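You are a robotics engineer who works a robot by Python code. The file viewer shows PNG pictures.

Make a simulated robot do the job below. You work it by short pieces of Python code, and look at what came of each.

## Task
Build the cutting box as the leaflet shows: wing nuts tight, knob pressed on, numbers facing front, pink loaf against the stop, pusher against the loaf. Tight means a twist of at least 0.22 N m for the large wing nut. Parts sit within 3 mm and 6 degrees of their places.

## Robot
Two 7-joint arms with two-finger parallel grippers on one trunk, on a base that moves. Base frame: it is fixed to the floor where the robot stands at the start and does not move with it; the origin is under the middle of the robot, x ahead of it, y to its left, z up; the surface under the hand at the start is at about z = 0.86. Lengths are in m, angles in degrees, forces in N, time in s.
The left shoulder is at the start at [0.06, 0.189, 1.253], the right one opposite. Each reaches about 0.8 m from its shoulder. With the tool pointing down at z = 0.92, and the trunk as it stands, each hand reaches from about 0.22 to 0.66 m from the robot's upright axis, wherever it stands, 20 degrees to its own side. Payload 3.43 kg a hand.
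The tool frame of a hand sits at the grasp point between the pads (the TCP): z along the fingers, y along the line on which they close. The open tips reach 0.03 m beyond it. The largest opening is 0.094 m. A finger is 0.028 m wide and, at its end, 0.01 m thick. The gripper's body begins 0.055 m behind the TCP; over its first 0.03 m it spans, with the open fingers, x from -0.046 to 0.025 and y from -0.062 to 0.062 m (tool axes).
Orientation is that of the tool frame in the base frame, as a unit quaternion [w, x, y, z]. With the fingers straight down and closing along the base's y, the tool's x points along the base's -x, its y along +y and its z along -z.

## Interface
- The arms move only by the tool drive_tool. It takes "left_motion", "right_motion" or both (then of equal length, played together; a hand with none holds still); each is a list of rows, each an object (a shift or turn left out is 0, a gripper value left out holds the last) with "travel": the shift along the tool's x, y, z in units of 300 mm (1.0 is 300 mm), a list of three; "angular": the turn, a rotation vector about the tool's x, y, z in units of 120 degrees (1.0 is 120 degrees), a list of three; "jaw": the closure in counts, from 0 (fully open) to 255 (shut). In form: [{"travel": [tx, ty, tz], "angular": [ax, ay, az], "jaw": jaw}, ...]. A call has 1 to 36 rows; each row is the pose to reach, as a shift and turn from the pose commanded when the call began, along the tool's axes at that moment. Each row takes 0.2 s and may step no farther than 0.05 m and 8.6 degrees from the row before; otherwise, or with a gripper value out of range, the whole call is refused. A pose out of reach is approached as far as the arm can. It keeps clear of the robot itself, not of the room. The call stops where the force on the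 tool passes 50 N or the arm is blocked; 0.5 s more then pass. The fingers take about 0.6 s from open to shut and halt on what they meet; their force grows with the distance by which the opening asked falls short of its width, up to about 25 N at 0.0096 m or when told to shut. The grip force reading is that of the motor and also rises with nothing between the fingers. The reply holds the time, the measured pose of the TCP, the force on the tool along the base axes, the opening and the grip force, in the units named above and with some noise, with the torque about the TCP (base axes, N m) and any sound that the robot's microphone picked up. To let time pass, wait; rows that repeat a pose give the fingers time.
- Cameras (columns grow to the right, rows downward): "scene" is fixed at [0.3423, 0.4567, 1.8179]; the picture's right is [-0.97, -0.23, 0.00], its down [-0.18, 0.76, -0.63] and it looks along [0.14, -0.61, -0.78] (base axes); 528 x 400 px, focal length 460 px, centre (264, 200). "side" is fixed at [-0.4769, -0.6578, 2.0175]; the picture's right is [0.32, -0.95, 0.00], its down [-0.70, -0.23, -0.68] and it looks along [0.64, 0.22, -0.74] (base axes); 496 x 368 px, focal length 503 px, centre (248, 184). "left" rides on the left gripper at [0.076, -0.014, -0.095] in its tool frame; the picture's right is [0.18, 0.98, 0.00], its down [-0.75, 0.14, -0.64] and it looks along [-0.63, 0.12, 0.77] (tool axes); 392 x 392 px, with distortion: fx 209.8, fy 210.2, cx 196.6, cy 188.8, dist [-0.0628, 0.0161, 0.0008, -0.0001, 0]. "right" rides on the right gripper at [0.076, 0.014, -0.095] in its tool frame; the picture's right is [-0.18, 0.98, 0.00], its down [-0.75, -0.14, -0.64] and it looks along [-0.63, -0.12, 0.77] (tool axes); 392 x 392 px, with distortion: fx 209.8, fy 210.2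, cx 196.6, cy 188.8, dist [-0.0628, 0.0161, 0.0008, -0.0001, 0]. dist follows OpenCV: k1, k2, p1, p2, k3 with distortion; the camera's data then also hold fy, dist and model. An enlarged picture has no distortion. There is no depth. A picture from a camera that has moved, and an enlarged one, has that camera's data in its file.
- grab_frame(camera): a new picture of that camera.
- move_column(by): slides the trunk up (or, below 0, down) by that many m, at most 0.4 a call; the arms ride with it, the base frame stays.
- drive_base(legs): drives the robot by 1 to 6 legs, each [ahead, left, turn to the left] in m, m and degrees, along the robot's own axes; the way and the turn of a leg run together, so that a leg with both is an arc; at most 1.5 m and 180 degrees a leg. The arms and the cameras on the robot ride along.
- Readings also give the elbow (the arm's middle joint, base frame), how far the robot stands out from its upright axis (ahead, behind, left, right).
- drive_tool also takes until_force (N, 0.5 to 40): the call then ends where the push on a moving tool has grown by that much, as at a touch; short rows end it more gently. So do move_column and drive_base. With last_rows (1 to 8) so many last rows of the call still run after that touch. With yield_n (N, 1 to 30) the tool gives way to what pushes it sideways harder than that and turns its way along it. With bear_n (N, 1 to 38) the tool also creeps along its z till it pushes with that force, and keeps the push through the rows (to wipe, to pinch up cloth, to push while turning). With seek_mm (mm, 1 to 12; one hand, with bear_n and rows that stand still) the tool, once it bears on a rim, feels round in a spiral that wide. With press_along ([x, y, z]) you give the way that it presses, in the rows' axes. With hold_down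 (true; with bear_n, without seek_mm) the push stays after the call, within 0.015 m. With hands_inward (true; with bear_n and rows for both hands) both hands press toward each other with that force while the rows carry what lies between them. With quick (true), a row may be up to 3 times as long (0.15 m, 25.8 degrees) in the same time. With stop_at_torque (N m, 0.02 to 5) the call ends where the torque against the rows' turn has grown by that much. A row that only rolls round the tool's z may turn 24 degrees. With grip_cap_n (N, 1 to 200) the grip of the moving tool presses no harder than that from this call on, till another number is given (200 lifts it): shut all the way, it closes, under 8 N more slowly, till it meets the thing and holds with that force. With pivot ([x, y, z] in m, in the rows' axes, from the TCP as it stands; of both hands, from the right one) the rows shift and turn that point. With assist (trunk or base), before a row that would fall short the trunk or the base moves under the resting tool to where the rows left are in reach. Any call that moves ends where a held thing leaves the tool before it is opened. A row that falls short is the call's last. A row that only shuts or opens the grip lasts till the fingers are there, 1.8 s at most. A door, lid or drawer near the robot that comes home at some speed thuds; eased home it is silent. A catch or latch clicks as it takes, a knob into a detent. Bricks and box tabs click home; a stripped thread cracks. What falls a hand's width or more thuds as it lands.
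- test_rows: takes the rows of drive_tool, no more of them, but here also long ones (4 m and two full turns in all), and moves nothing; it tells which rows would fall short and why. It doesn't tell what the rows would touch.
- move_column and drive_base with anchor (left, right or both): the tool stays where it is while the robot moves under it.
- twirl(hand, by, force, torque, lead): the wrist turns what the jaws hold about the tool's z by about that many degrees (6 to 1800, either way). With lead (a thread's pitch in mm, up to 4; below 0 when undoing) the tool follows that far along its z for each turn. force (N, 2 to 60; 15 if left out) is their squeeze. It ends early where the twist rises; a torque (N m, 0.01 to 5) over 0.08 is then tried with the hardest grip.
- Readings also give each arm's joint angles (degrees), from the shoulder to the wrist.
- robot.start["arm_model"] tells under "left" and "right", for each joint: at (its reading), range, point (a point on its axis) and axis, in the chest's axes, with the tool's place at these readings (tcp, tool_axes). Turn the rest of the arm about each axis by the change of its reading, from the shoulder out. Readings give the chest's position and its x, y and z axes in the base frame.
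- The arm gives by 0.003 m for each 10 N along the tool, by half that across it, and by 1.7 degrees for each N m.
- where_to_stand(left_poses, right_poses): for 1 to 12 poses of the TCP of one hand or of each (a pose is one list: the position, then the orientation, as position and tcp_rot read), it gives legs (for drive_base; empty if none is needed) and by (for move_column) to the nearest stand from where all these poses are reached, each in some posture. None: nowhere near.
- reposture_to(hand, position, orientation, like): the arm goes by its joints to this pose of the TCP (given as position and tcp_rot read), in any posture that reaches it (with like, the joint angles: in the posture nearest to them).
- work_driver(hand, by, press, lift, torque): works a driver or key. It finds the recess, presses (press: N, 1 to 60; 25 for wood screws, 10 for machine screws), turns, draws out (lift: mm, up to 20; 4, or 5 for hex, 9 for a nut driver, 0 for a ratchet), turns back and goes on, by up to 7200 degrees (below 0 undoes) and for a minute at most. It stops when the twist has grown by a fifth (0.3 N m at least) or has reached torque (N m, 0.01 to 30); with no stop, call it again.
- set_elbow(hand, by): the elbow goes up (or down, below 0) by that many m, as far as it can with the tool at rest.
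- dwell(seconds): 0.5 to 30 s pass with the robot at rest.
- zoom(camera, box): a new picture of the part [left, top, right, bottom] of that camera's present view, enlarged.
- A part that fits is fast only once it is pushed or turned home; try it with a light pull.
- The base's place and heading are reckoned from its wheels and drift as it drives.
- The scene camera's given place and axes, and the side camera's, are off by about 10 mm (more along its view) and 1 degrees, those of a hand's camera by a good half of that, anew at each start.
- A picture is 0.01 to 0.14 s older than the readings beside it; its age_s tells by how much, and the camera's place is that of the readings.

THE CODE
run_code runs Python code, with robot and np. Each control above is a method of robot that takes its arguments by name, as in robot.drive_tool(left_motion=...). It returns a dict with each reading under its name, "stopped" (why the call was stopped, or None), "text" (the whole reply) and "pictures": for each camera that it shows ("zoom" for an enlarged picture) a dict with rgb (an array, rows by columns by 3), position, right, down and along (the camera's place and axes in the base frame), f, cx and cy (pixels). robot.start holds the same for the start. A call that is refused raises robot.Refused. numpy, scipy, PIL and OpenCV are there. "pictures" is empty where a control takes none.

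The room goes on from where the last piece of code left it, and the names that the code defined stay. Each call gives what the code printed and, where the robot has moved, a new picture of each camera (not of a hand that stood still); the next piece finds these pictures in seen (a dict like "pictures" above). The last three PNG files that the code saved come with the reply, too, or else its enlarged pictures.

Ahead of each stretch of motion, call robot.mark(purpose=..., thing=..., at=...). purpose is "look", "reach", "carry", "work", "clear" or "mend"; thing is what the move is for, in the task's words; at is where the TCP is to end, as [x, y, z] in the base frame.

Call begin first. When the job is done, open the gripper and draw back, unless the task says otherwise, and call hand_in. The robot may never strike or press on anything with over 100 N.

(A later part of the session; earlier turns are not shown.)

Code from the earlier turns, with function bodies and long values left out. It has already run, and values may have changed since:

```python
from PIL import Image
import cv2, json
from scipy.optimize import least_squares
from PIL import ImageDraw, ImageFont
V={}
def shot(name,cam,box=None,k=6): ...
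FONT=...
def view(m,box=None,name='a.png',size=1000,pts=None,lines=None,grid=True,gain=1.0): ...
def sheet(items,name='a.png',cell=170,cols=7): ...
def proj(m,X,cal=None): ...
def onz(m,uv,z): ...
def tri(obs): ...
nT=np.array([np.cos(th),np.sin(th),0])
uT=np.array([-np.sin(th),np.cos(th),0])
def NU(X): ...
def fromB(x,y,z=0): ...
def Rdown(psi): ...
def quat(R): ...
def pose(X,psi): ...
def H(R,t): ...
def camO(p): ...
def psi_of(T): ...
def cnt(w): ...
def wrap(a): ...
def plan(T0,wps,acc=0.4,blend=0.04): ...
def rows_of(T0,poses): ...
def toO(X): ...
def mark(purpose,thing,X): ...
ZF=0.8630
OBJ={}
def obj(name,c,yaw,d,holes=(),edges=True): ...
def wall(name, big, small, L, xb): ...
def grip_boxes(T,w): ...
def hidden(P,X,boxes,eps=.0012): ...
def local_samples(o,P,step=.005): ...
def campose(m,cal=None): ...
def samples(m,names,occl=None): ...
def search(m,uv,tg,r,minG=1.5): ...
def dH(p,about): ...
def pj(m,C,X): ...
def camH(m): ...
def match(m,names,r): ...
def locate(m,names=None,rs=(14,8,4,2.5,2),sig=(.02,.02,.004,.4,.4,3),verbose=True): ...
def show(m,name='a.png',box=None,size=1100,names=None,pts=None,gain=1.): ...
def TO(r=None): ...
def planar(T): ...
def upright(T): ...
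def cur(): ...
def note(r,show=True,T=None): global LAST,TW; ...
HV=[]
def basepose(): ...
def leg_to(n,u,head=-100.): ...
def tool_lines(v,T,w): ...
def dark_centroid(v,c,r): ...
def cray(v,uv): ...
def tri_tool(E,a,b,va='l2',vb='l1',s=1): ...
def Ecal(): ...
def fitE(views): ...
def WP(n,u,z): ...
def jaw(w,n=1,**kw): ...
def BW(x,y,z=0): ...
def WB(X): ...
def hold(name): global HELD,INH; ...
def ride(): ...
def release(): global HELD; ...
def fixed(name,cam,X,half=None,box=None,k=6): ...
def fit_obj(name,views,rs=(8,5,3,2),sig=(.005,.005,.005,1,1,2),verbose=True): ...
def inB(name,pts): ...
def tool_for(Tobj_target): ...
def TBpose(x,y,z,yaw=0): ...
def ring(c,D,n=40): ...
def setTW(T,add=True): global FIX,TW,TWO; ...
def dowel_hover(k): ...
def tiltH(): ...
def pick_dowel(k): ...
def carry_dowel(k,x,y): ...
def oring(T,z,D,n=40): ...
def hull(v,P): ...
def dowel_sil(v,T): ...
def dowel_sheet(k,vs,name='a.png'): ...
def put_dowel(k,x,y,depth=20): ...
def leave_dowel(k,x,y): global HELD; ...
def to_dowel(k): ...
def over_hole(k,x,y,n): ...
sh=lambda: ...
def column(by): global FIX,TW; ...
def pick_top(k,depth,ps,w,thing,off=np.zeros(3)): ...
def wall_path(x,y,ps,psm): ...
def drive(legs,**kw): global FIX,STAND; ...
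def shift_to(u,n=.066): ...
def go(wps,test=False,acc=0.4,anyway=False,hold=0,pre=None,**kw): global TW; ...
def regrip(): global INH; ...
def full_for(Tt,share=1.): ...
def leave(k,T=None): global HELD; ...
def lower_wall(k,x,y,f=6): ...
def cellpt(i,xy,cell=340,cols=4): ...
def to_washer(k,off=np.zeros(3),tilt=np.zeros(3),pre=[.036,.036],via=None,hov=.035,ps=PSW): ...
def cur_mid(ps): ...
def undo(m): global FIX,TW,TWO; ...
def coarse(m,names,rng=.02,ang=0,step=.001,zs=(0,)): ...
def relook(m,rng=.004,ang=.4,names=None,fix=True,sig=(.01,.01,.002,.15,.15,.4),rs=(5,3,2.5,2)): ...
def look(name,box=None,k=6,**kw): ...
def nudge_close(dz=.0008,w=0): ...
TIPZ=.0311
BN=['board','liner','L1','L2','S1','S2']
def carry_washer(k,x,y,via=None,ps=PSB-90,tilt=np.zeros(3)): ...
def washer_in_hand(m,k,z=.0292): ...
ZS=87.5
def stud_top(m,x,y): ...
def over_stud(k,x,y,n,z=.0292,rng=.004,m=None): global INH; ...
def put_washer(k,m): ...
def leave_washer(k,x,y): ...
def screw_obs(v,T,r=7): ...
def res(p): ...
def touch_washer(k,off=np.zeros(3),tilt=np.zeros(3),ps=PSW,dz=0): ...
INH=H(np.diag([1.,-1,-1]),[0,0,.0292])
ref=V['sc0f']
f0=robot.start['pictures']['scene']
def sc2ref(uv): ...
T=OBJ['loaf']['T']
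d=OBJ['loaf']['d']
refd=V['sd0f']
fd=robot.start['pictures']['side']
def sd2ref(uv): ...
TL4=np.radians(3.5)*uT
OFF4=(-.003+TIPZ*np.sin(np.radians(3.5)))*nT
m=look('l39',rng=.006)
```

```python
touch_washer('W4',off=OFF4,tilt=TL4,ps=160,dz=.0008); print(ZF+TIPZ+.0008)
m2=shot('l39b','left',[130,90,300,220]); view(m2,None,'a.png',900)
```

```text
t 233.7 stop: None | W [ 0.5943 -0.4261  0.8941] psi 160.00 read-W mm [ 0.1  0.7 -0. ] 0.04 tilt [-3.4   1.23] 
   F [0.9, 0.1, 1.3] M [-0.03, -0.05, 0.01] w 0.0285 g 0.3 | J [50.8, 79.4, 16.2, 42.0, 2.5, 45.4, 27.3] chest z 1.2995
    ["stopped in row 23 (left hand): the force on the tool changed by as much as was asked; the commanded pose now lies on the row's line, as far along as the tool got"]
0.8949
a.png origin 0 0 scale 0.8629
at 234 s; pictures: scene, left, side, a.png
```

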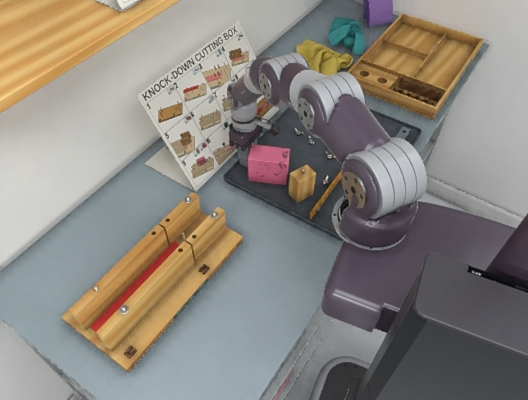

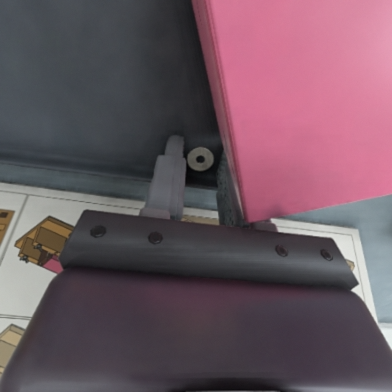

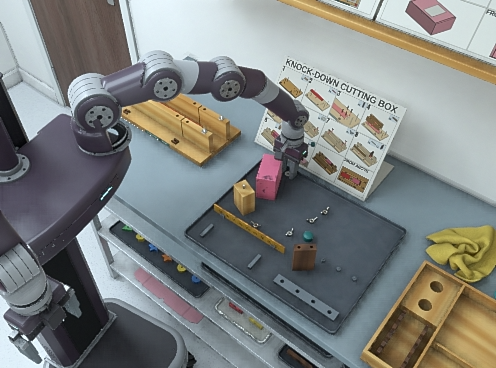

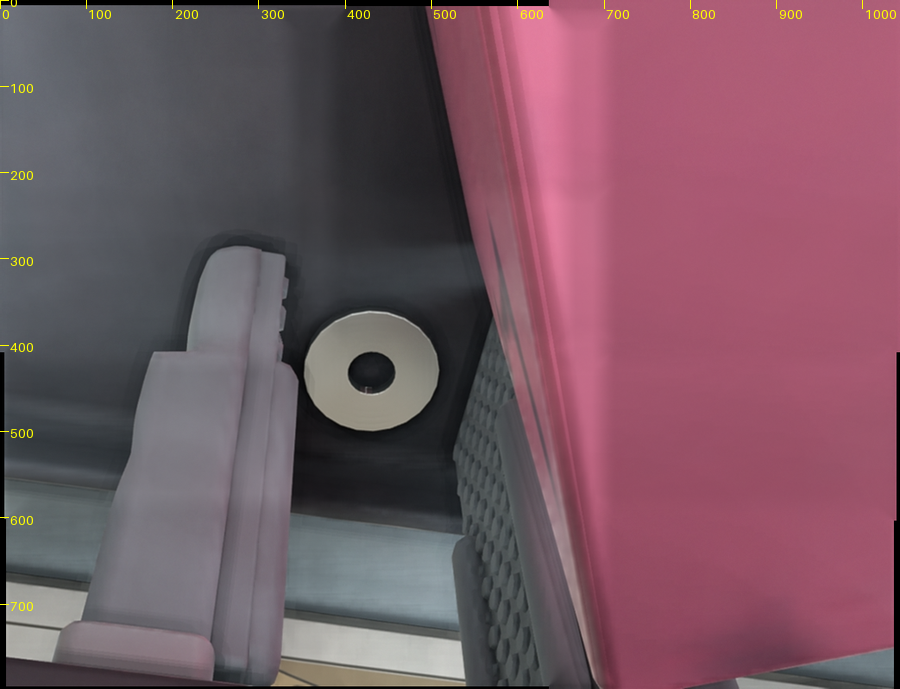

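```python
nudge_close(dz=.0005); hold('W4'); print(INH)
m2=shot('l39c','left',[130,90,300,220]); view(m2,None,'a.png',900)
```

```text
t 234.8 stop: None | W [ 0.5943 -0.4261  0.8936] psi 160.00 read-W mm [-0.2  1.1  0.5] -0.07 tilt [-3.49  1.37] 
   F [-1.2, 1.2, 2.4] M [0.0, -0.02, 0.01] w 0.0176 g 24.8 | J [50.9, 79.4, 16.2, 42.0, 2.5, 45.6, 27.3] chest z 1.2995
in hand [-2.8502 -0.     28.5592]
[[-0.9379  0.3414  0.061  -0.0029]
 [ 0.342   0.9397  0.     -0.    ]
 [-0.0574  0.0209 -0.9981  0.0286]
 [ 0.      0.      0.      1.    ]]
a.png origin 0 0 scale 0.8629
at 235 s; pictures: scene, left, side, a.png
```

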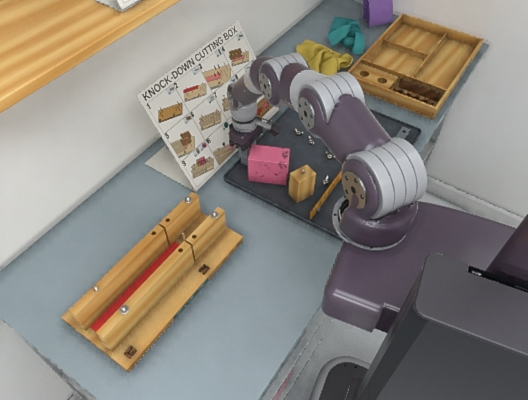

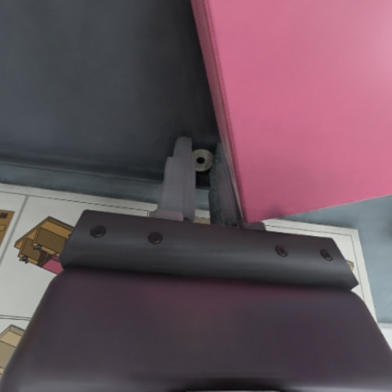

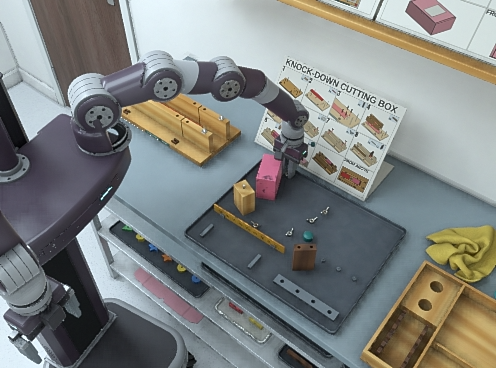

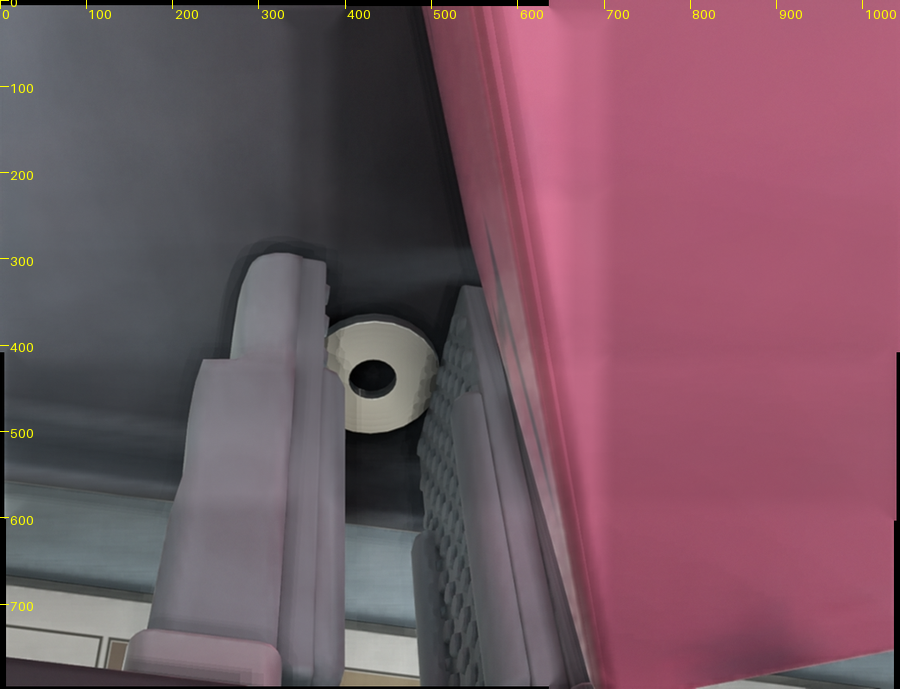

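```python
INH=H(np.diag([1.,-1,-1]),[-.003,0,.0292]); ride(); carry_washer('W4',-125,40.5,via=WP(.685,-.06,1.045)); m=over_stud('W4',-125,40.5,40,rng=.006)
```

```text
t 239.8 stop: None | W [0.7797 0.1003 1.0219] psi 159.10 read-W mm [1.3 1.1 1.1] 0.13 tilt [-0.11  0.02] 
   F [0.3, 0.0, 0.0] M [0.0, 0.0, 0.05] w 0.0176 g 25.3 | J [114.9, 60.4, 17.5, 51.9, -0.2, 50.2, -35.6] chest z 1.2994
  coarse 3.46 [0.    0.    0.001 0.   ]
  locate l40 n 332 med 0.28 in 0.89 shift mm [-0.05 -0.03  0.05] deg [ 0.06 -0.03  0.09] sd mm [0.11 0.19 0.09] {'board': (60, 0.47), 'liner': (46, 1.02), 'L1': (157, 0.26), 'L2': (61, 0.24), 'S1': (8, 1.01)}
  tool [0.7797 0.1005 1.0229] psi 159.32 tilt [-0.08  0.08] | vs expected mm [0.02 0.2  1.08] 0.22
  washer in tool [-3.12  0.2 ] inliers 25 of 48
  stud top [-125.01   40.46   87.5 ] dia 4.14 q 0.24 used
  washer over board [-125.43   40.51  112.08]
b.png origin 1050 760 scale 2.0
a.png origin 0 0 scale 0.4008
at 240 s; pictures: scene, left, side, b.png, a.png
```

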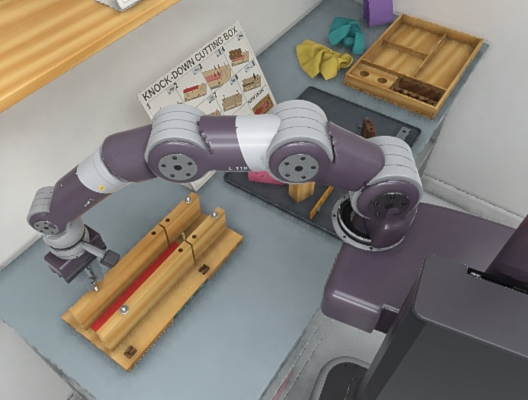

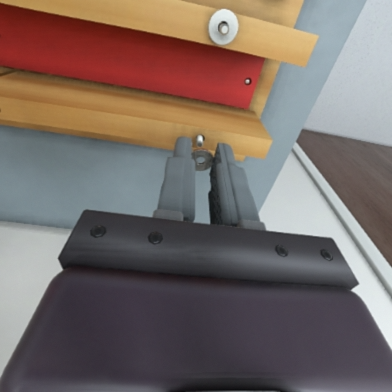

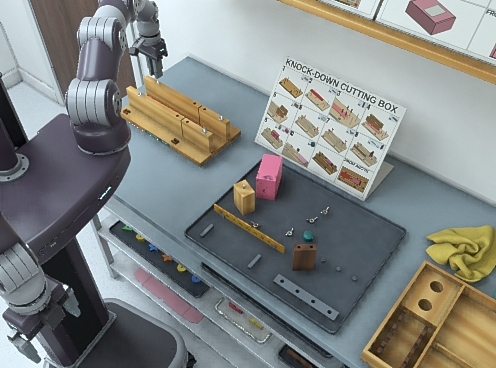

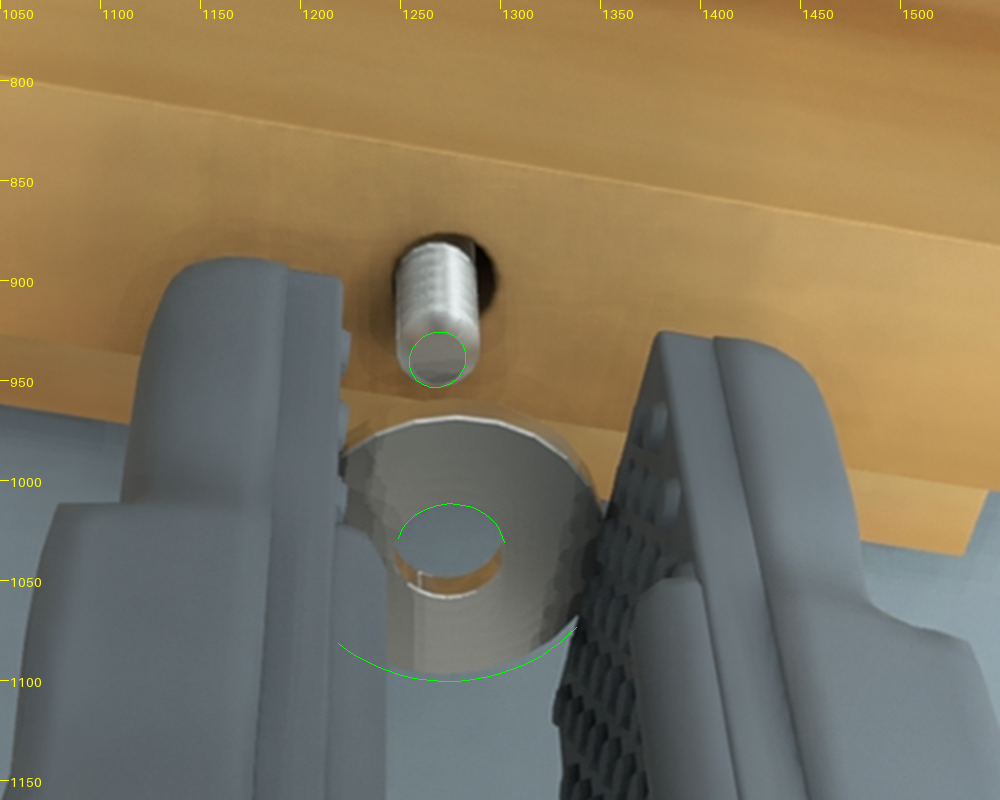

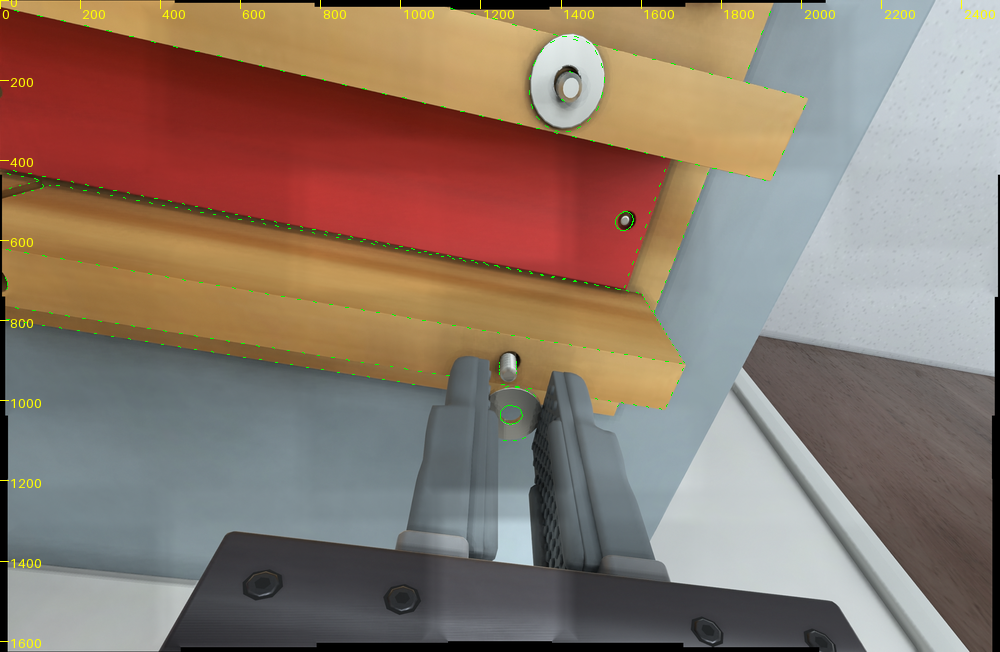

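```python
put_washer('W4',m)
m2=shot('l40b','left',[150,110,270,210]); view(m2,None,'a.png',800)
```

```text
t 242.2 stop: None | W [0.7795 0.1001 0.9869] psi 159.12 read-W mm [-0.9  0.4  0.3] 0.13 tilt [-0.11  0.02] 
   F [-1.4, 0.0, 2.1] M [-0.02, 0.02, 0.03] w 0.0176 g 25.3 | J [114.9, 65.5, 17.4, 49.0, -0.1, 48.1, -35.6] chest z 1.2995
  washer top [-124.9806   40.5158   76.0054]
a.png origin 0 0 scale 1.0989
at 242 s; pictures: scene, left, side, a.png
```

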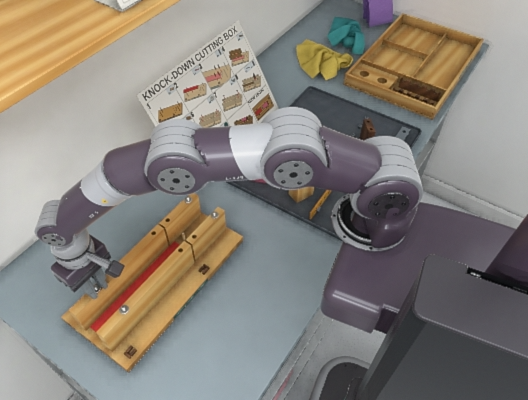

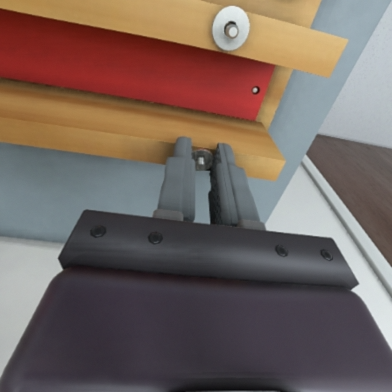

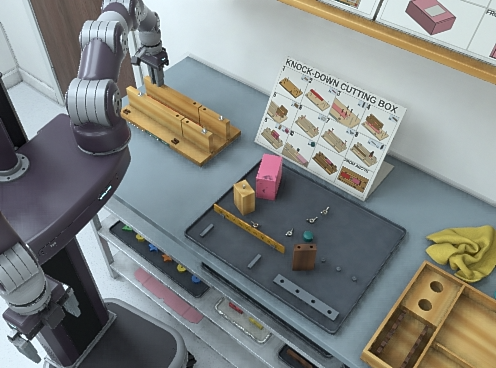

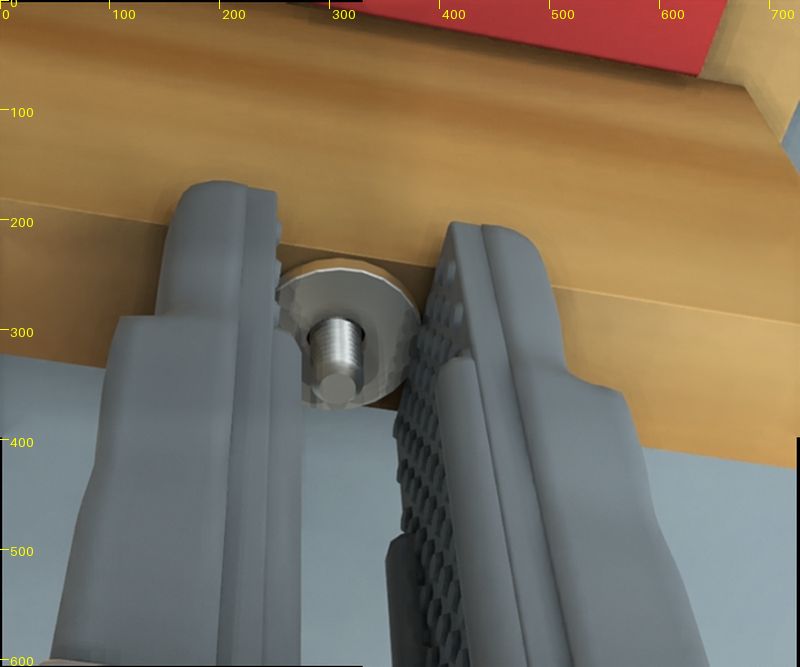

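```python
leave_washer('W4',-125,40.5)
items=[]
for nm in HV:
    m_=V[nm]
    for k in['N1','N2','N3','N4']:
        X=OBJ[k]['T'][:3,3]; P,R=campose(m_); dz=(X-P)@R[:,2]
        if dz<.05: continue
        uv=proj(m_,X); Hh,Ww=m_['rgb'].shape[:2]
        if 80<uv[0]<Ww-80 and 80<uv[1]<Hh-200:
            d=X-P; el=np.degrees(np.arccos(-d[2]/np.linalg.norm(d))); az=np.degrees(np.arctan2(d[1],d[0]))
            items.append((nm,k,uv,np.linalg.norm(d),el,wrap(az-psi_of(OBJ[k]['T']))))
for it in items: print(it[0],it[1],it[2].round(),round(it[3],3),round(it[4]),round(it[5]))
print({k:(OBJ[k]['T'][:3,3],psi_of(OBJ[k]['T']),OBJ[k]['d'],OBJ[k]['holes']) for k in['N1','N2','N3','N4']})
```

```text
l1 N1 [1101.  769.] 0.47 43 3
l2 N1 [1494. 1246.] 0.325 47 -41
l2 N2 [1726. 1354.] 0.38 54 -3
l2 N3 [1871. 1408.] 0.419 58 -30
l2 N4 [1528.  868.] 0.267 33 -135
l3 N4 [1616. 1137.] 0.201 46 -135
l6 N1 [1451. 1387.] 0.319 49 30
l6 N4 [1863. 1330.] 0.336 52 -55
l9 N1 [1644. 1408.] 0.336 52 40
l9 N4 [2057. 1355.] 0.366 55 -48
l12 N1 [1818. 1426.] 0.36 55 48
l12 N4 [2230. 1373.] 0.398 59 -43
l14 N4 [2387. 1397.] 0.434 61 -39
l17 N1 [2021.  814.] 0.291 38 74
l17 N2 [1733. 1113.] 0.306 41 81
l17 N3 [1600. 1267.] 0.329 46 40
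l20 N2 [2152. 1012.] 0.323 46 88
l20 N3 [2008. 1202.] 0.343 50 48
l24 N1 [231. 567.] 0.283 38 -150
l24 N2 [733. 763.] 0.255 29 -95
l24 N3 [1021.  857.] 0.248 26 -100
l27 N1 [837. 512.] 0.244 19 -62
l27 N2 [891. 949.] 0.272 32 -6
l27 N3 [ 932. 1153.] 0.3 40 -28
l31 N1 [2071.  643.] 0.192 35 82
l31 N2 [1644. 1121.] 0.205 40 76
l31 N3 [1474. 1337.] 0.231 47 32
l32 N1 [2217.  724.] 0.167 41 83
l32 N2 [1692. 1248.] 0.182 46 76
l33 N1 [2217.  727.] 0.167 41 83
l33 N2 [1693. 1248.] 0.183 46 76
l37 N1 [1346.  611.] 0.177 15 33
l37 N2 [1100. 1075.] 0.207 35 35
l37 N3 [1008. 1288.] 0.241 45 2
l37 N4 [2179.  428.] 0.204 33 -13
{'N1': (array([ 0.3674, -0.4951,  0.872 ]), np.float64(-26.41485480700598), array([0.008, 0.008, 0.009]), [(0, 0, 0.0065)]), 'N2': (array([ 0.4312, -0.5433,  0.872 ]), np.float64(-56.81578951401922), array([0.008, 0.008, 0.009]), [(0, 0, 0.0065)]), 'N3': (array([ 0.4752, -0.5722,  0.872 ]), np.float64(-26.762212047821105), array([0.008, 0.008, 0.009]), [(0, 0, 0.0065)]), 'N4': (array([ 0.364 , -0.3961,  0.872 ]), np.float64(80.51474572581746), array([0.008, 0.008, 0.009]), [(0, 0, 0.0065)])}
at 242 s; pictures: none, as the robot has not moved
```

```python
sel=[('l33','N1'),('l33','N2'),('l3','N4'),('l37','N1'),('l37','N4'),('l37','N2')]
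its=[]
for nm,k in sel:
    m_=V[nm]; X=OBJ[k]['T'][:3,3]; P,R=campose(m_); h=.021*m_['f']/((X-P)@R[:,2]); its.append((nm,nm+k,proj(m_,X),h,[]))
sheet(its,'a.png',cell=400,cols=3)
# rectified into the wing plane
def wingplane(nm,k,S=20):
    m_=V[nm]; T=OBJ[k]['T']; a,b=np.meshgrid(np.arange(-20,20,1/S),np.arange(13,-12,-1/S))
    X=T[:3,3]+a[...,None]/1000*T[:3,0]+b[...,None]/1000*np.array([0,0,1]); uv=proj(m_,X).astype(np.float32)
    im=cv2.remap(m_['rgb'],uv[...,0]-.5,uv[...,1]-.5,cv2.INTER_CUBIC); im=Image.fromarray(im); d=ImageDraw.Draw(im)
    for x in range(-15,16,5): d.line([((x+20)*S,0),((x+20)*S,12)],fill=(255,255,0)); d.text(((x+20)*S+2,12),str(x),fill=(255,255,0),font=FONT)
    for z in range(-9,13,3): d.line([(0,(13-z)*S),(12,(13-z)*S)],fill=(255,255,0)); d.text((14,(13-z)*S-6),str(z+9),fill=(255,255,0),font=FONT)
    return np.array(im)
Image.fromarray(np.vstack([wingplane('l33','N1'),wingplane('l33','N2')])).save('b.png')
```

```text
at 242 s; pictures: a.png, b.png
```

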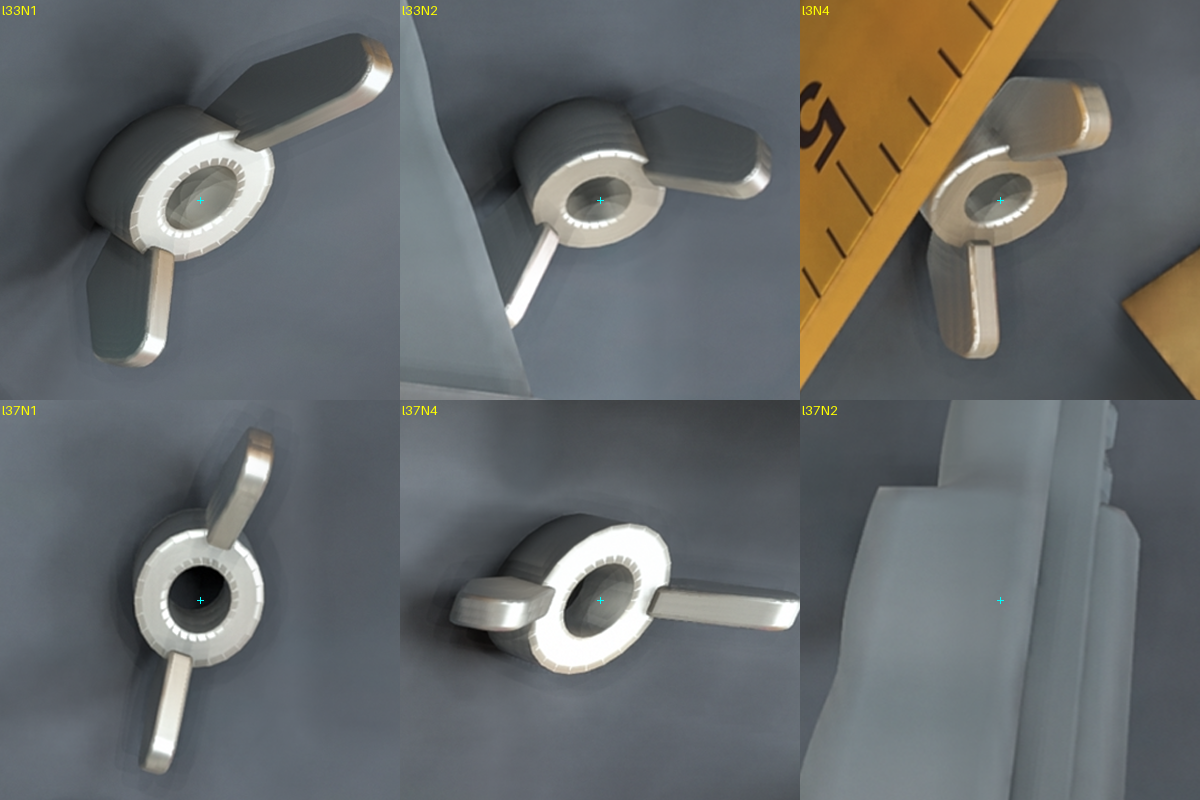

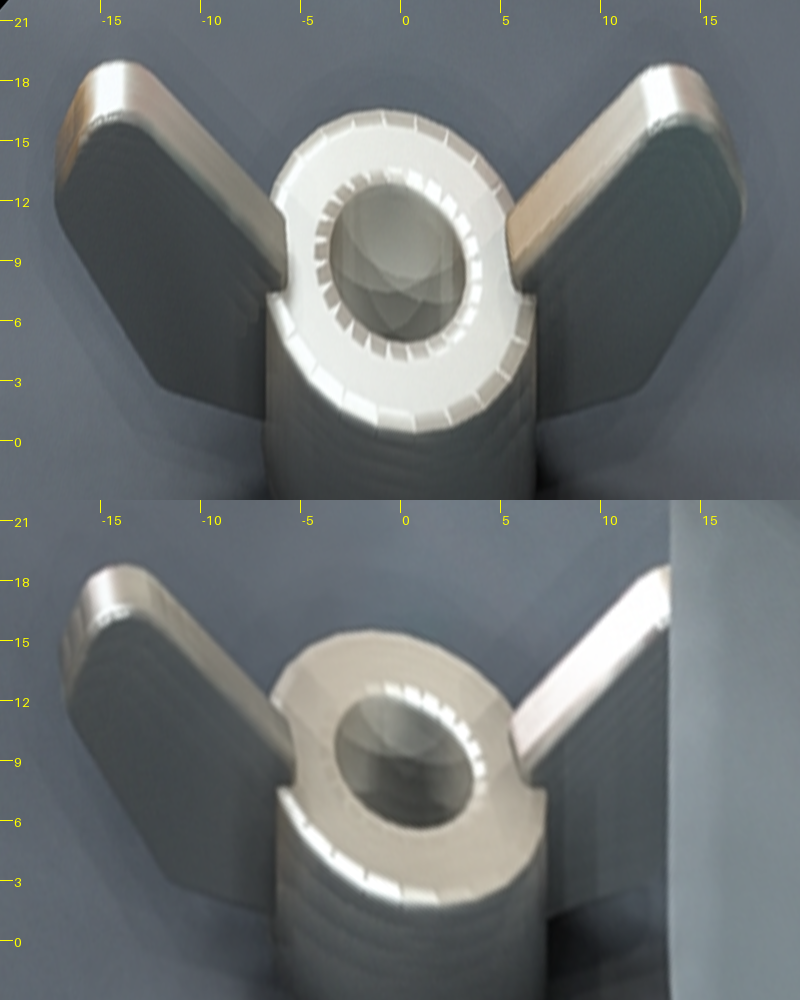

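```python
NH=.011   # tips over the nut's underside
def to_nut(k,turn,via,pre,w=.014,hov=.04,z0=1.025):
    p0=cur()[:3,3]; c=OBJ[k]['T'][:3,3]; ps0=psi_of(cur()); ps=ps0+turn
    ps+=wrap(2*(psi_of(OBJ[k]['T'])-ps))/2; tot=ps-ps0
    mark('reach','wing nut',np.r_[c[:2],ZF+TIPZ+NH])
    wp=[dict(p=np.r_[p0[:2],z0],w=pre[-1] if pre else None,v=.8,b=.015),dict(p=via,b=.12,psi=0,turn=tot*.5,w=w),dict(p=np.r_[c[:2],1.02],psi=0,turn=tot*.5,b=.03,w=w),dict(p=np.r_[c[:2],ZF+TIPZ+hov],v=.7)]
    print('psi',ps,'turn',tot); return wp,pre
wp,pre=to_nut('N4',101,WP(.59,.056,1.05),[.028,.028]); go(wp,pre=pre,test=True)
go(wp,pre=pre); m=look('l41',rng=.006); show(m,'a.png',size=1100)
```

```text
psi 260.5147457258175 turn 101.39010289165529
22 rows: every row is in reach
t 247.9 stop: None | W [ 0.364  -0.3961  0.9341] psi -99.49 read-W mm [-0.7 -0.4  0. ] 0.03 tilt [-0.39  0.27] 
   F [-0.6, -0.2, 0.4] M [0.03, -0.02, -0.03] w 0.0143 g 0.0 | J [25.4, 43.4, 41.3, 80.9, 1.1, 14.7, 154.0] chest z 1.2994
  coarse 3.36 [ 0.0005 -0.001   0.      0.    ]
  locate l41 n 133 med 0.53 in 0.68 shift mm [-0.2   0.39 -0.27] deg [ 0.05 -0.1  -0.05] sd mm [0.21 0.18 0.16] {'board': (5, 0.19), 'pusher': (28, 0.76), 'loaf': (24, 0.46), 'ruler': (56, 0.74), 'N4': (20, 0.75)}
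  tool [ 0.3645 -0.3966  0.9339] psi -99.51 tilt [-0.29  0.32] | vs expected mm [ 0.56 -0.51 -0.2 ] -0.02
a.png origin 0 0 scale 0.4409
at 248 s; pictures: scene, left, side, a.png
```

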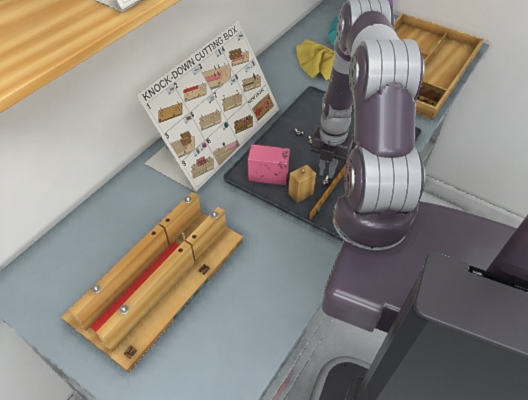

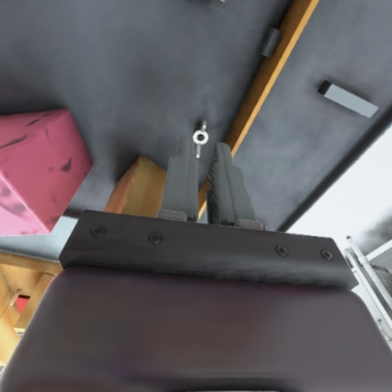

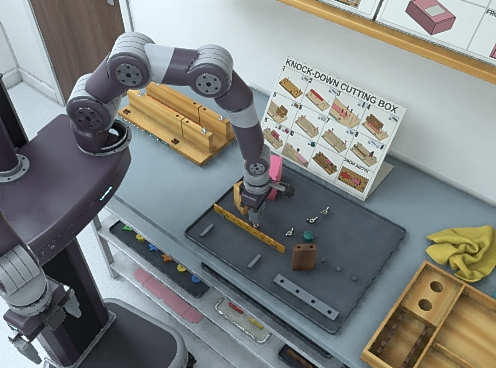

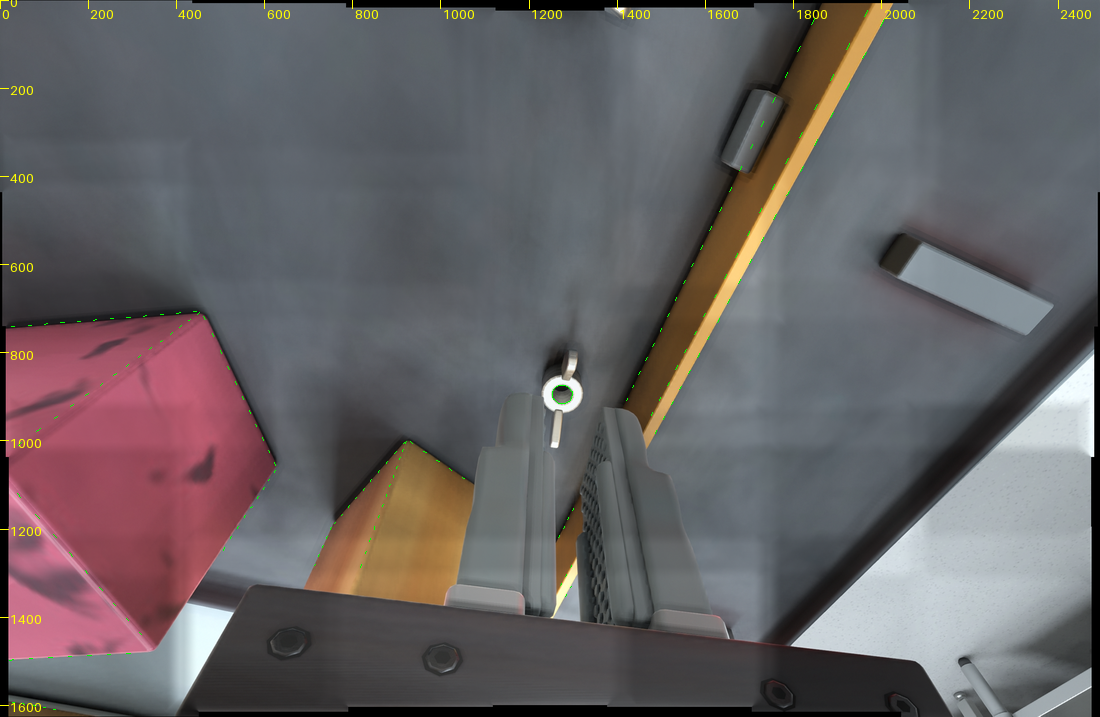

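```python
WING=np.array([(5.7,9.4),(13,16.7),(14.2,17.3),(15.5,16.5),(17,12.8),(12,4.2),(6.7,2.5)])/1000
def nut_lines(m,T):
    L=[]
    for r,z in[(.00325,-.0004),(.0062,0),(.00675,-.009)]:
        t=np.linspace(0,2*np.pi,49); L.append(proj(m,np.c_[r*np.cos(t),r*np.sin(t),z+0*t]@T[:3,:3].T+T[:3,3]))
    for s in(-1,1):
        for y in(-.00125,.00125):
            L.append(proj(m,np.c_[s*WING[:,0],y+0*WING[:,0],WING[:,1]-.009]@T[:3,:3].T+T[:3,3]))
    return L
def nut_view(m,T,name='a.png',size=700,half=.024):
    c=proj(m,T[:3,3]); P,R=campose(m); h=half*m['f']/((T[:3,3]-P)@R[:,2]); view(m,[c[0]-h,c[1]-h,c[0]+h,c[1]+h],name,size,lines=nut_lines(m,T))
nut_view(m,OBJ['N4']['T'],size=900)
```

```text
a.png origin 1109 728 scale 2.0
at 248 s; pictures: a.png
```

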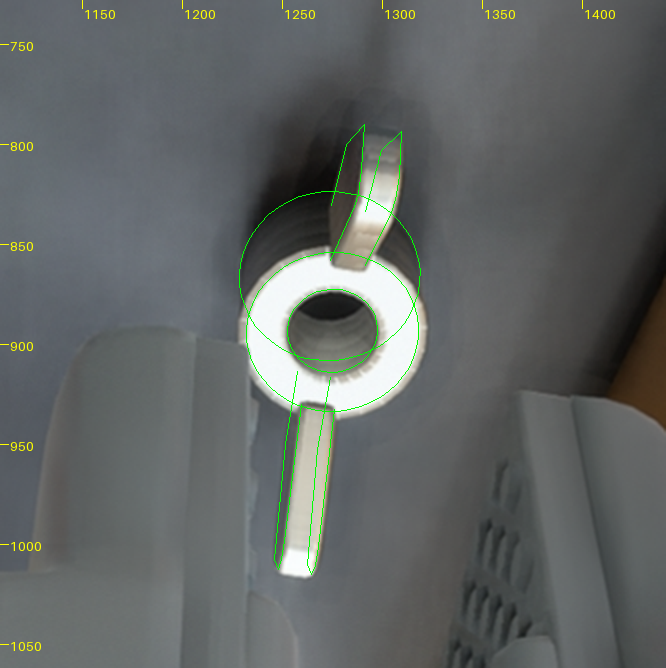

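```python
def down_nut(k):
    T=OBJ[k]['T']; ps=psi_of(cur()); ps+=wrap(2*(psi_of(T)-ps))/2; g=np.r_[T[:2,3],ZF+TIPZ+NH]
    go([dict(p=g+[0,0,.012],psi=ps,b=.004,v=.3),dict(p=g,psi=ps,v=.2)])
down_nut('N4'); m=look('l42',rng=.002); nut_view(m,OBJ['N4']['T'],size=900); print((np.linalg.inv(m['T'])@OBJ['N4']['T'])[:3,3]*1000)
```

```text
t 248.8 stop: None | W [ 0.364  -0.3961  0.9051] psi -99.49 read-W mm [-1.5  0.1  0.8] 0.05 tilt [-0.3   0.34] 
   F [0.3, -0.4, -0.4] M [0.04, -0.01, 0.01] w 0.0143 g 0.1 | J [25.2, 48.7, 41.4, 77.2, 1.2, 13.0, 154.0] chest z 1.2994
  coarse 3.22 [ 0.    -0.001  0.001  0.   ]
  locate l42 n 83 med 0.26 in 0.82 shift mm [ 0.02 -0.16  0.31] deg [-0.03 -0.    0.02] sd mm [0.37 0.22 0.27] {'pusher': (8, 1.29), 'loaf': (24, 0.22), 'ruler': (41, 0.25), 'N4': (10, 0.73)}
  tool [ 0.364  -0.3973  0.9064] psi -99.42 tilt [-0.3   0.32] | vs expected mm [-0.01 -1.21  1.27] 0.07
a.png origin 1088 811 scale 2.0
[-1.0383 -0.0213 34.3594]
at 249 s; pictures: scene, left, side, a.png
```

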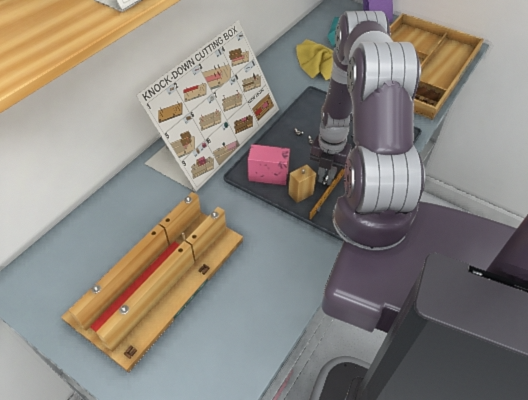

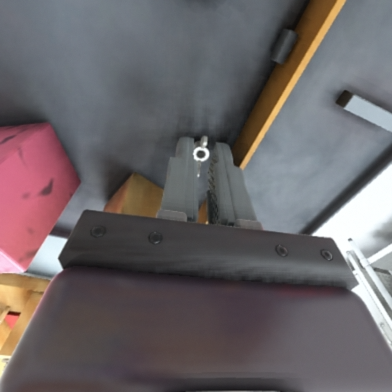

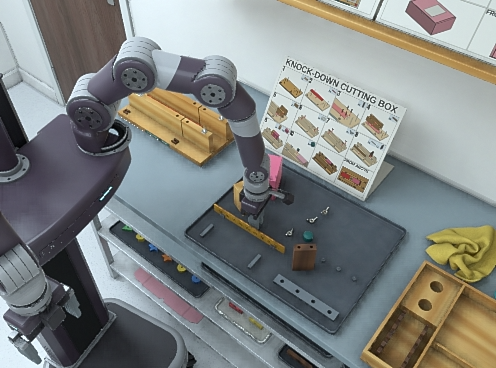

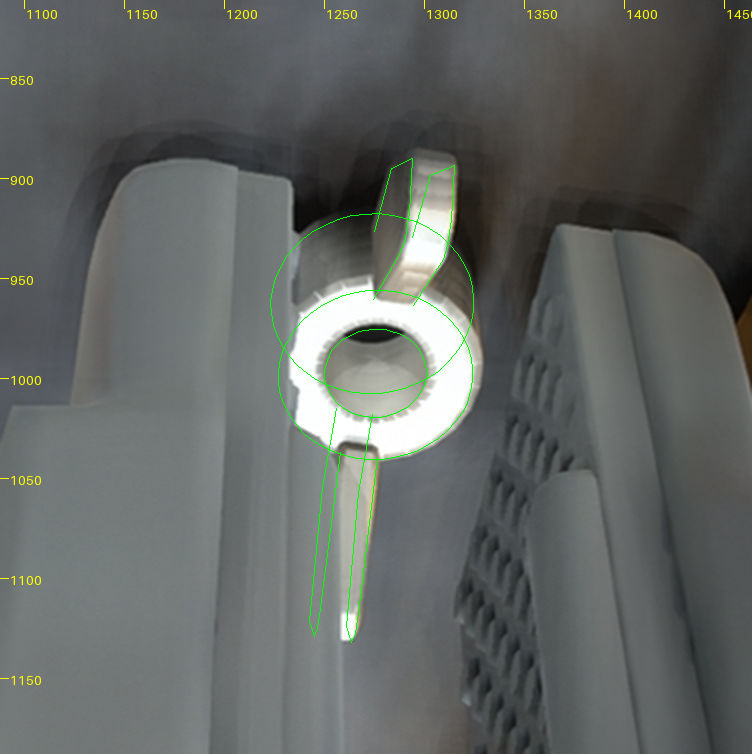

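```python
def nut_in_view(m,T0,free=(0,1),wings=True):
    """fit the nut (hub top centre T0) on its round edges and wing sides; returns T"""
    def feats(T):
        X=[];U=[]
        P,R=campose(m); Pl=np.linalg.inv(T)@np.r_[P,1]; az=np.arctan2(Pl[1],Pl[0])
        t=az+np.radians(np.linspace(-75,75,20)); X+=list(np.c_[.0033*np.cos(t),.0033*np.sin(t),0*t-.0002]); U+=list(np.c_[-np.sin(t),np.cos(t),0*t])
        t=az+np.pi+np.radians(np.r_[np.linspace(-80,-20,8),np.linspace(20,80,8)]); X+=list(np.c_[.00665*np.cos(t),.00665*np.sin(t),0*t-.0004]); U+=list(np.c_[-np.sin(t),np.cos(t),0*t])
        return np.array(X),np.array(U)
    X,U=feats(T0); p=np.zeros(3)
    def Tp(p): T=T0.copy(); T[:3,3]+=p; return T
    for r in(5,3,2):
        T=Tp(p); Xw=X@T[:3,:3].T+T[:3,3]; uv=proj(m,Xw); tg=proj(m,Xw+1e-4*U@T[:3,:3].T)-uv; tg/=np.linalg.norm(tg,axis=1,keepdims=True); q,nr,ok=search(m,uv,tg,r,2.5)
        def f(a):
            pp=p.copy(); pp[list(free)]=a; T=Tp(pp); return (((proj(m,X@T[:3,:3].T+T[:3,3])-q)*nr).sum(1))[ok]
        s=least_squares(f,p[list(free)],loss='cauchy',f_scale=.7,x_scale=1e-3); p[list(free)]=s.x
    print('  nut shift mm',(p*1000).round(2),'inl',np.sum(np.abs(s.fun)<1),'of',len(X)); return Tp(p)
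Tn=nut_in_view(V['l41'],OBJ['N4']['T']); Tn=nut_in_view(m,OBJ['N4']['T']); I0=np.linalg.inv(m['T'])@Tn; print(I0[:3,3]*1000)
jaw(0); hold('N4'); INH=H(np.diag([1.,-1,-1]),[I0[0,3],0,I0[2,3]]); ride()
m2=shot('l42b','left',[170,120,240,200]); m2['C']=m['C']; nut_view(m2,m['T']@INH,size=900)
```

```text
nut shift mm [-0.03  0.15  0.  ] inl 27 of 36
  nut shift mm [-0.09 -0.44  0.  ] inl 22 of 36
[-0.5935 -0.0003 34.3575]
t 249.3 stop: None | W [ 0.364  -0.3973  0.9064] psi -99.45 read-W mm [-0.1  0.1  0.1] 0.05 tilt [-0.38  0.43] 
   F [-0.2, 0.0, 0.8] M [0.05, 0.03, -0.02] w 0.0021 g 25.2 | J [25.2, 48.8, 41.4, 77.1, 1.2, 13.1, 154.0] chest z 1.2994
in hand [-1.1977  0.1875 34.3537]
a.png origin -3 21 scale 2.0
at 249 s; pictures: scene, left, side, a.png
```

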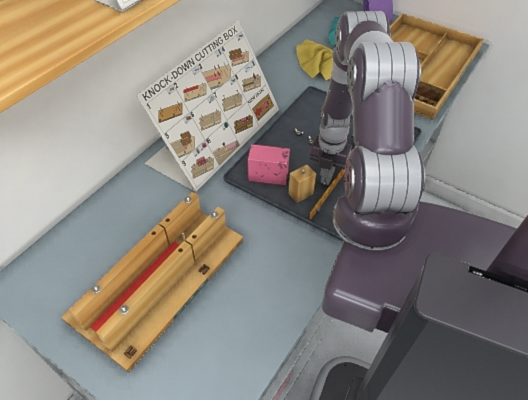

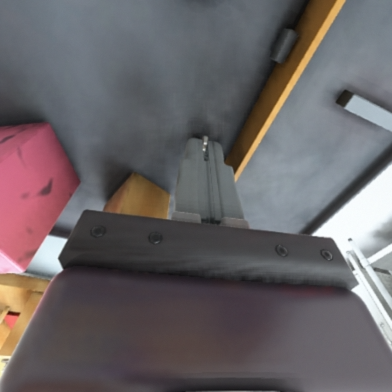

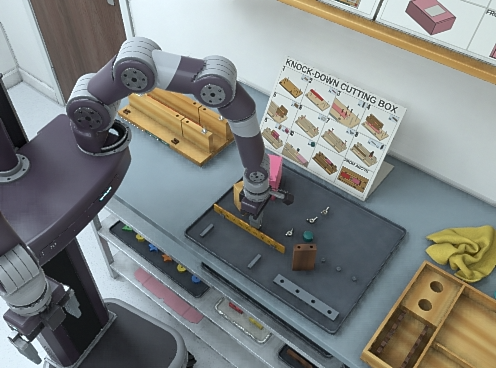

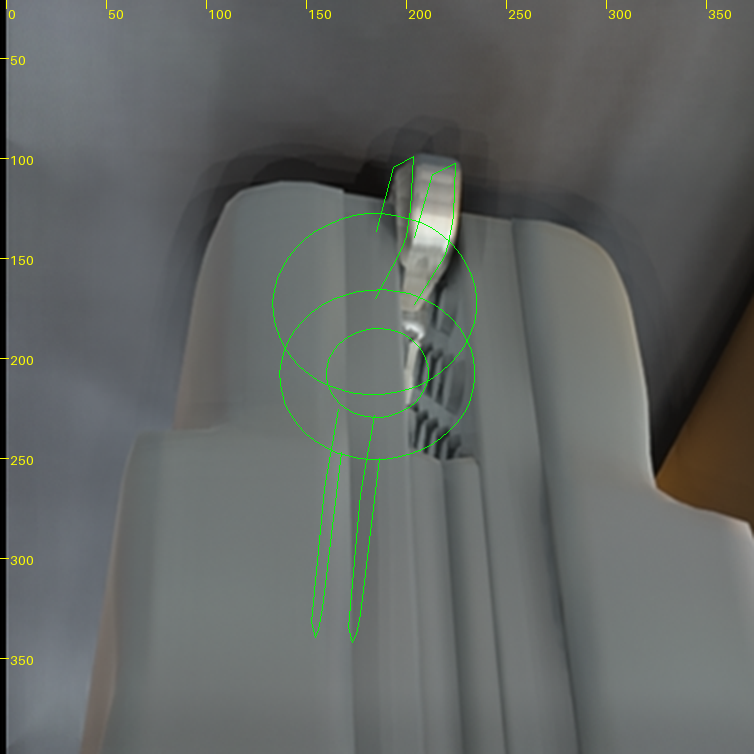

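```python
def carry_nut(k,x,y,turn,via,gap=8,test=False):
    p0=cur()[:3,3]; ps=psi_of(cur())+turn; R=Rdown(ps); t=BW(x,y,ZS+9+gap)-R@INH[:3,3]; mark('carry','wing nut',BW(x,y,ZS+9)-R@INH[:3,3])
    return go([dict(p=p0+[0,0,.025],v=.4,b=.005),dict(p=np.r_[p0[:2],1.03],b=.02),dict(p=via,b=.1,psi=0,turn=turn*.5),dict(p=t+[0,0,.035],psi=0,turn=turn*.5,b=.02),dict(p=t,v=.5)],test=test)
carry_nut('N4',-125,40.5,84.5,WP(.59,.056,1.07),test=True)
carry_nut('N4',-125,40.5,84.5,WP(.59,.056,1.07))
m=look('l43',names=BN,rng=.006); print('nut hub top over board',WB(OBJ['N4']['T'][:3,3]).round(2)); show(m,'a.png',size=1100)
```

```text
21 rows: every row is in reach
t 254.6 stop: None | W [0.7831 0.099  1.0205] psi -14.95 read-W mm [ 1.6  0.2 -1.1] 0.08 tilt [-0.24 -0.09] 
   F [-0.6, -0.4, -0.3] M [-0.01, 0.01, 0.0] w 0.0021 g 25.2 | J [115.0, 61.9, 16.5, 51.0, -0.1, 50.7, 150.2] chest z 1.2987
  coarse 3.35 [ 0.001  0.002 -0.001  0.   ]
  locate l43 n 525 med 0.30 in 0.77 shift mm [-0.17  0.43 -0.2 ] deg [0.   0.01 0.15] sd mm [0.1  0.21 0.12] {'board': (65, 0.64), 'liner': (37, 0.54), 'L1': (199, 0.22), 'L2': (88, 1.02), 'S1': (55, 0.51), 'S2': (81, 0.45)}
  tool [0.7839 0.1012 1.0193] psi -14.72 tilt [-0.25 -0.08] | vs expected mm [ 0.81  2.22 -1.19] 0.23
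nut hub top over board [-127.26   40.34  103.31]
a.png origin 0 0 scale 0.4409
at 255 s; pictures: scene, left, side, a.png
```

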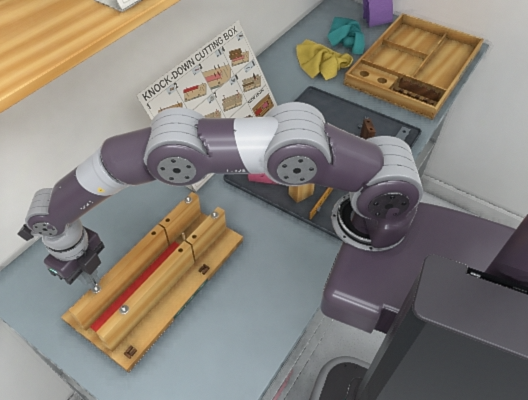

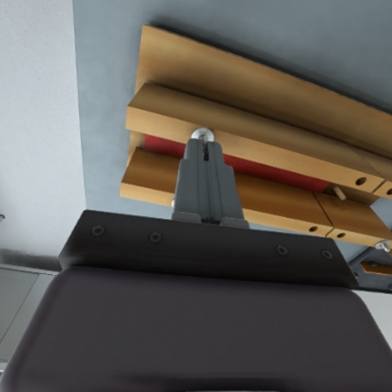

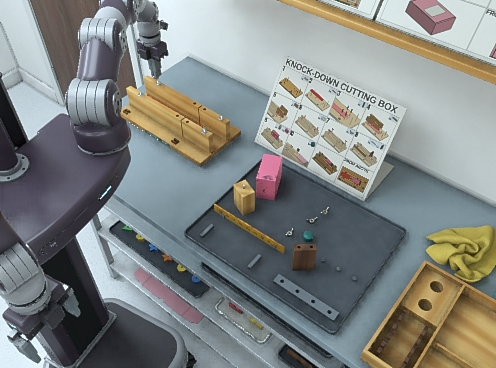

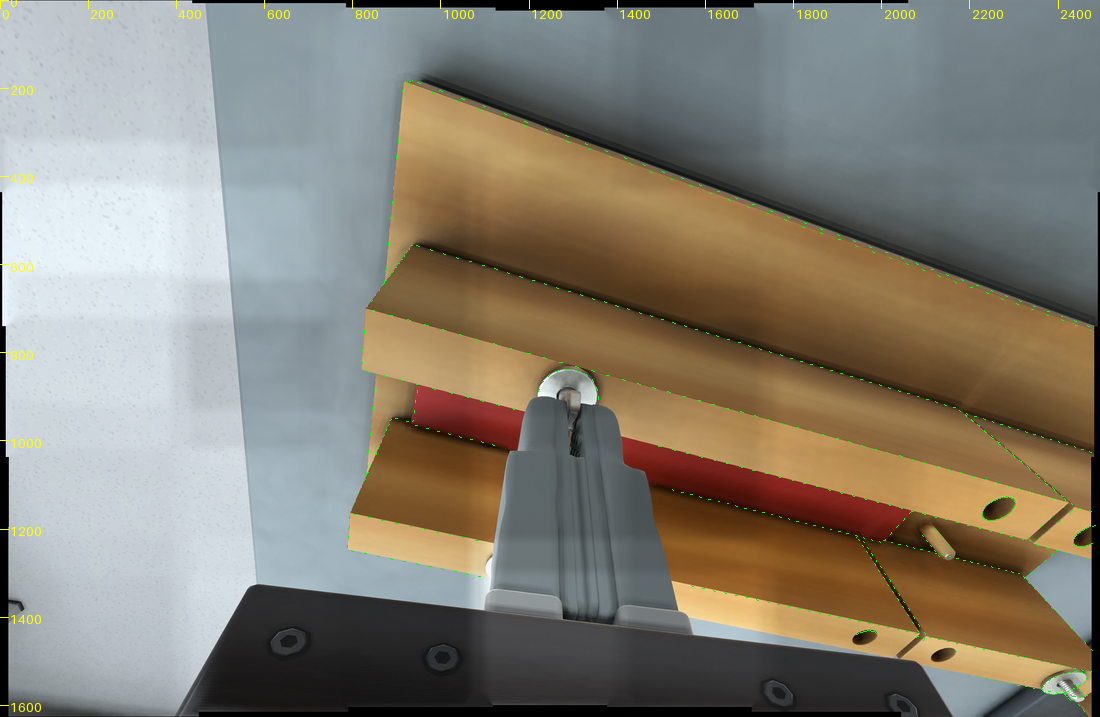

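```python
def stud_lines(v,x,y):
    L=[]
    for r,z in[(2,ZS),(3,ZS-2),(10,77)]:
        t=np.linspace(0,2*np.pi,33); L.append(proj(v,np.array([BW(x+r*np.cos(a),y+r*np.sin(a),z) for a in t])))
    return L
def fix_sheet(n,x,y,T,half=.028,name='a.png',lines=True):
    its=[]
    for cam,pre in(('scene','sc'),('side','sd')):
        v=fixed(f'{pre}{n}',cam,BW(x,y,90)); c=proj(v,BW(x,y,90)); P,R=campose(v); h=half*v['f']/((BW(x,y,90)-P)@R[:,2])
        its+=[(v,cam,c,h,[]),(v,cam,c,h,stud_lines(v,x,y)+nut_lines(v,T))]
    sheet(its,name,cell=500,cols=2)
fix_sheet(43,-125,40.5,OBJ['N4']['T'])
m2=shot('l43b','left',[170,120,240,200]); m2['C']=m['C']; nut_view(m2,m['T']@INH,'b.png',size=900)
```

```text
b.png origin -3 21 scale 2.0
at 255 s; pictures: a.png, b.png
```

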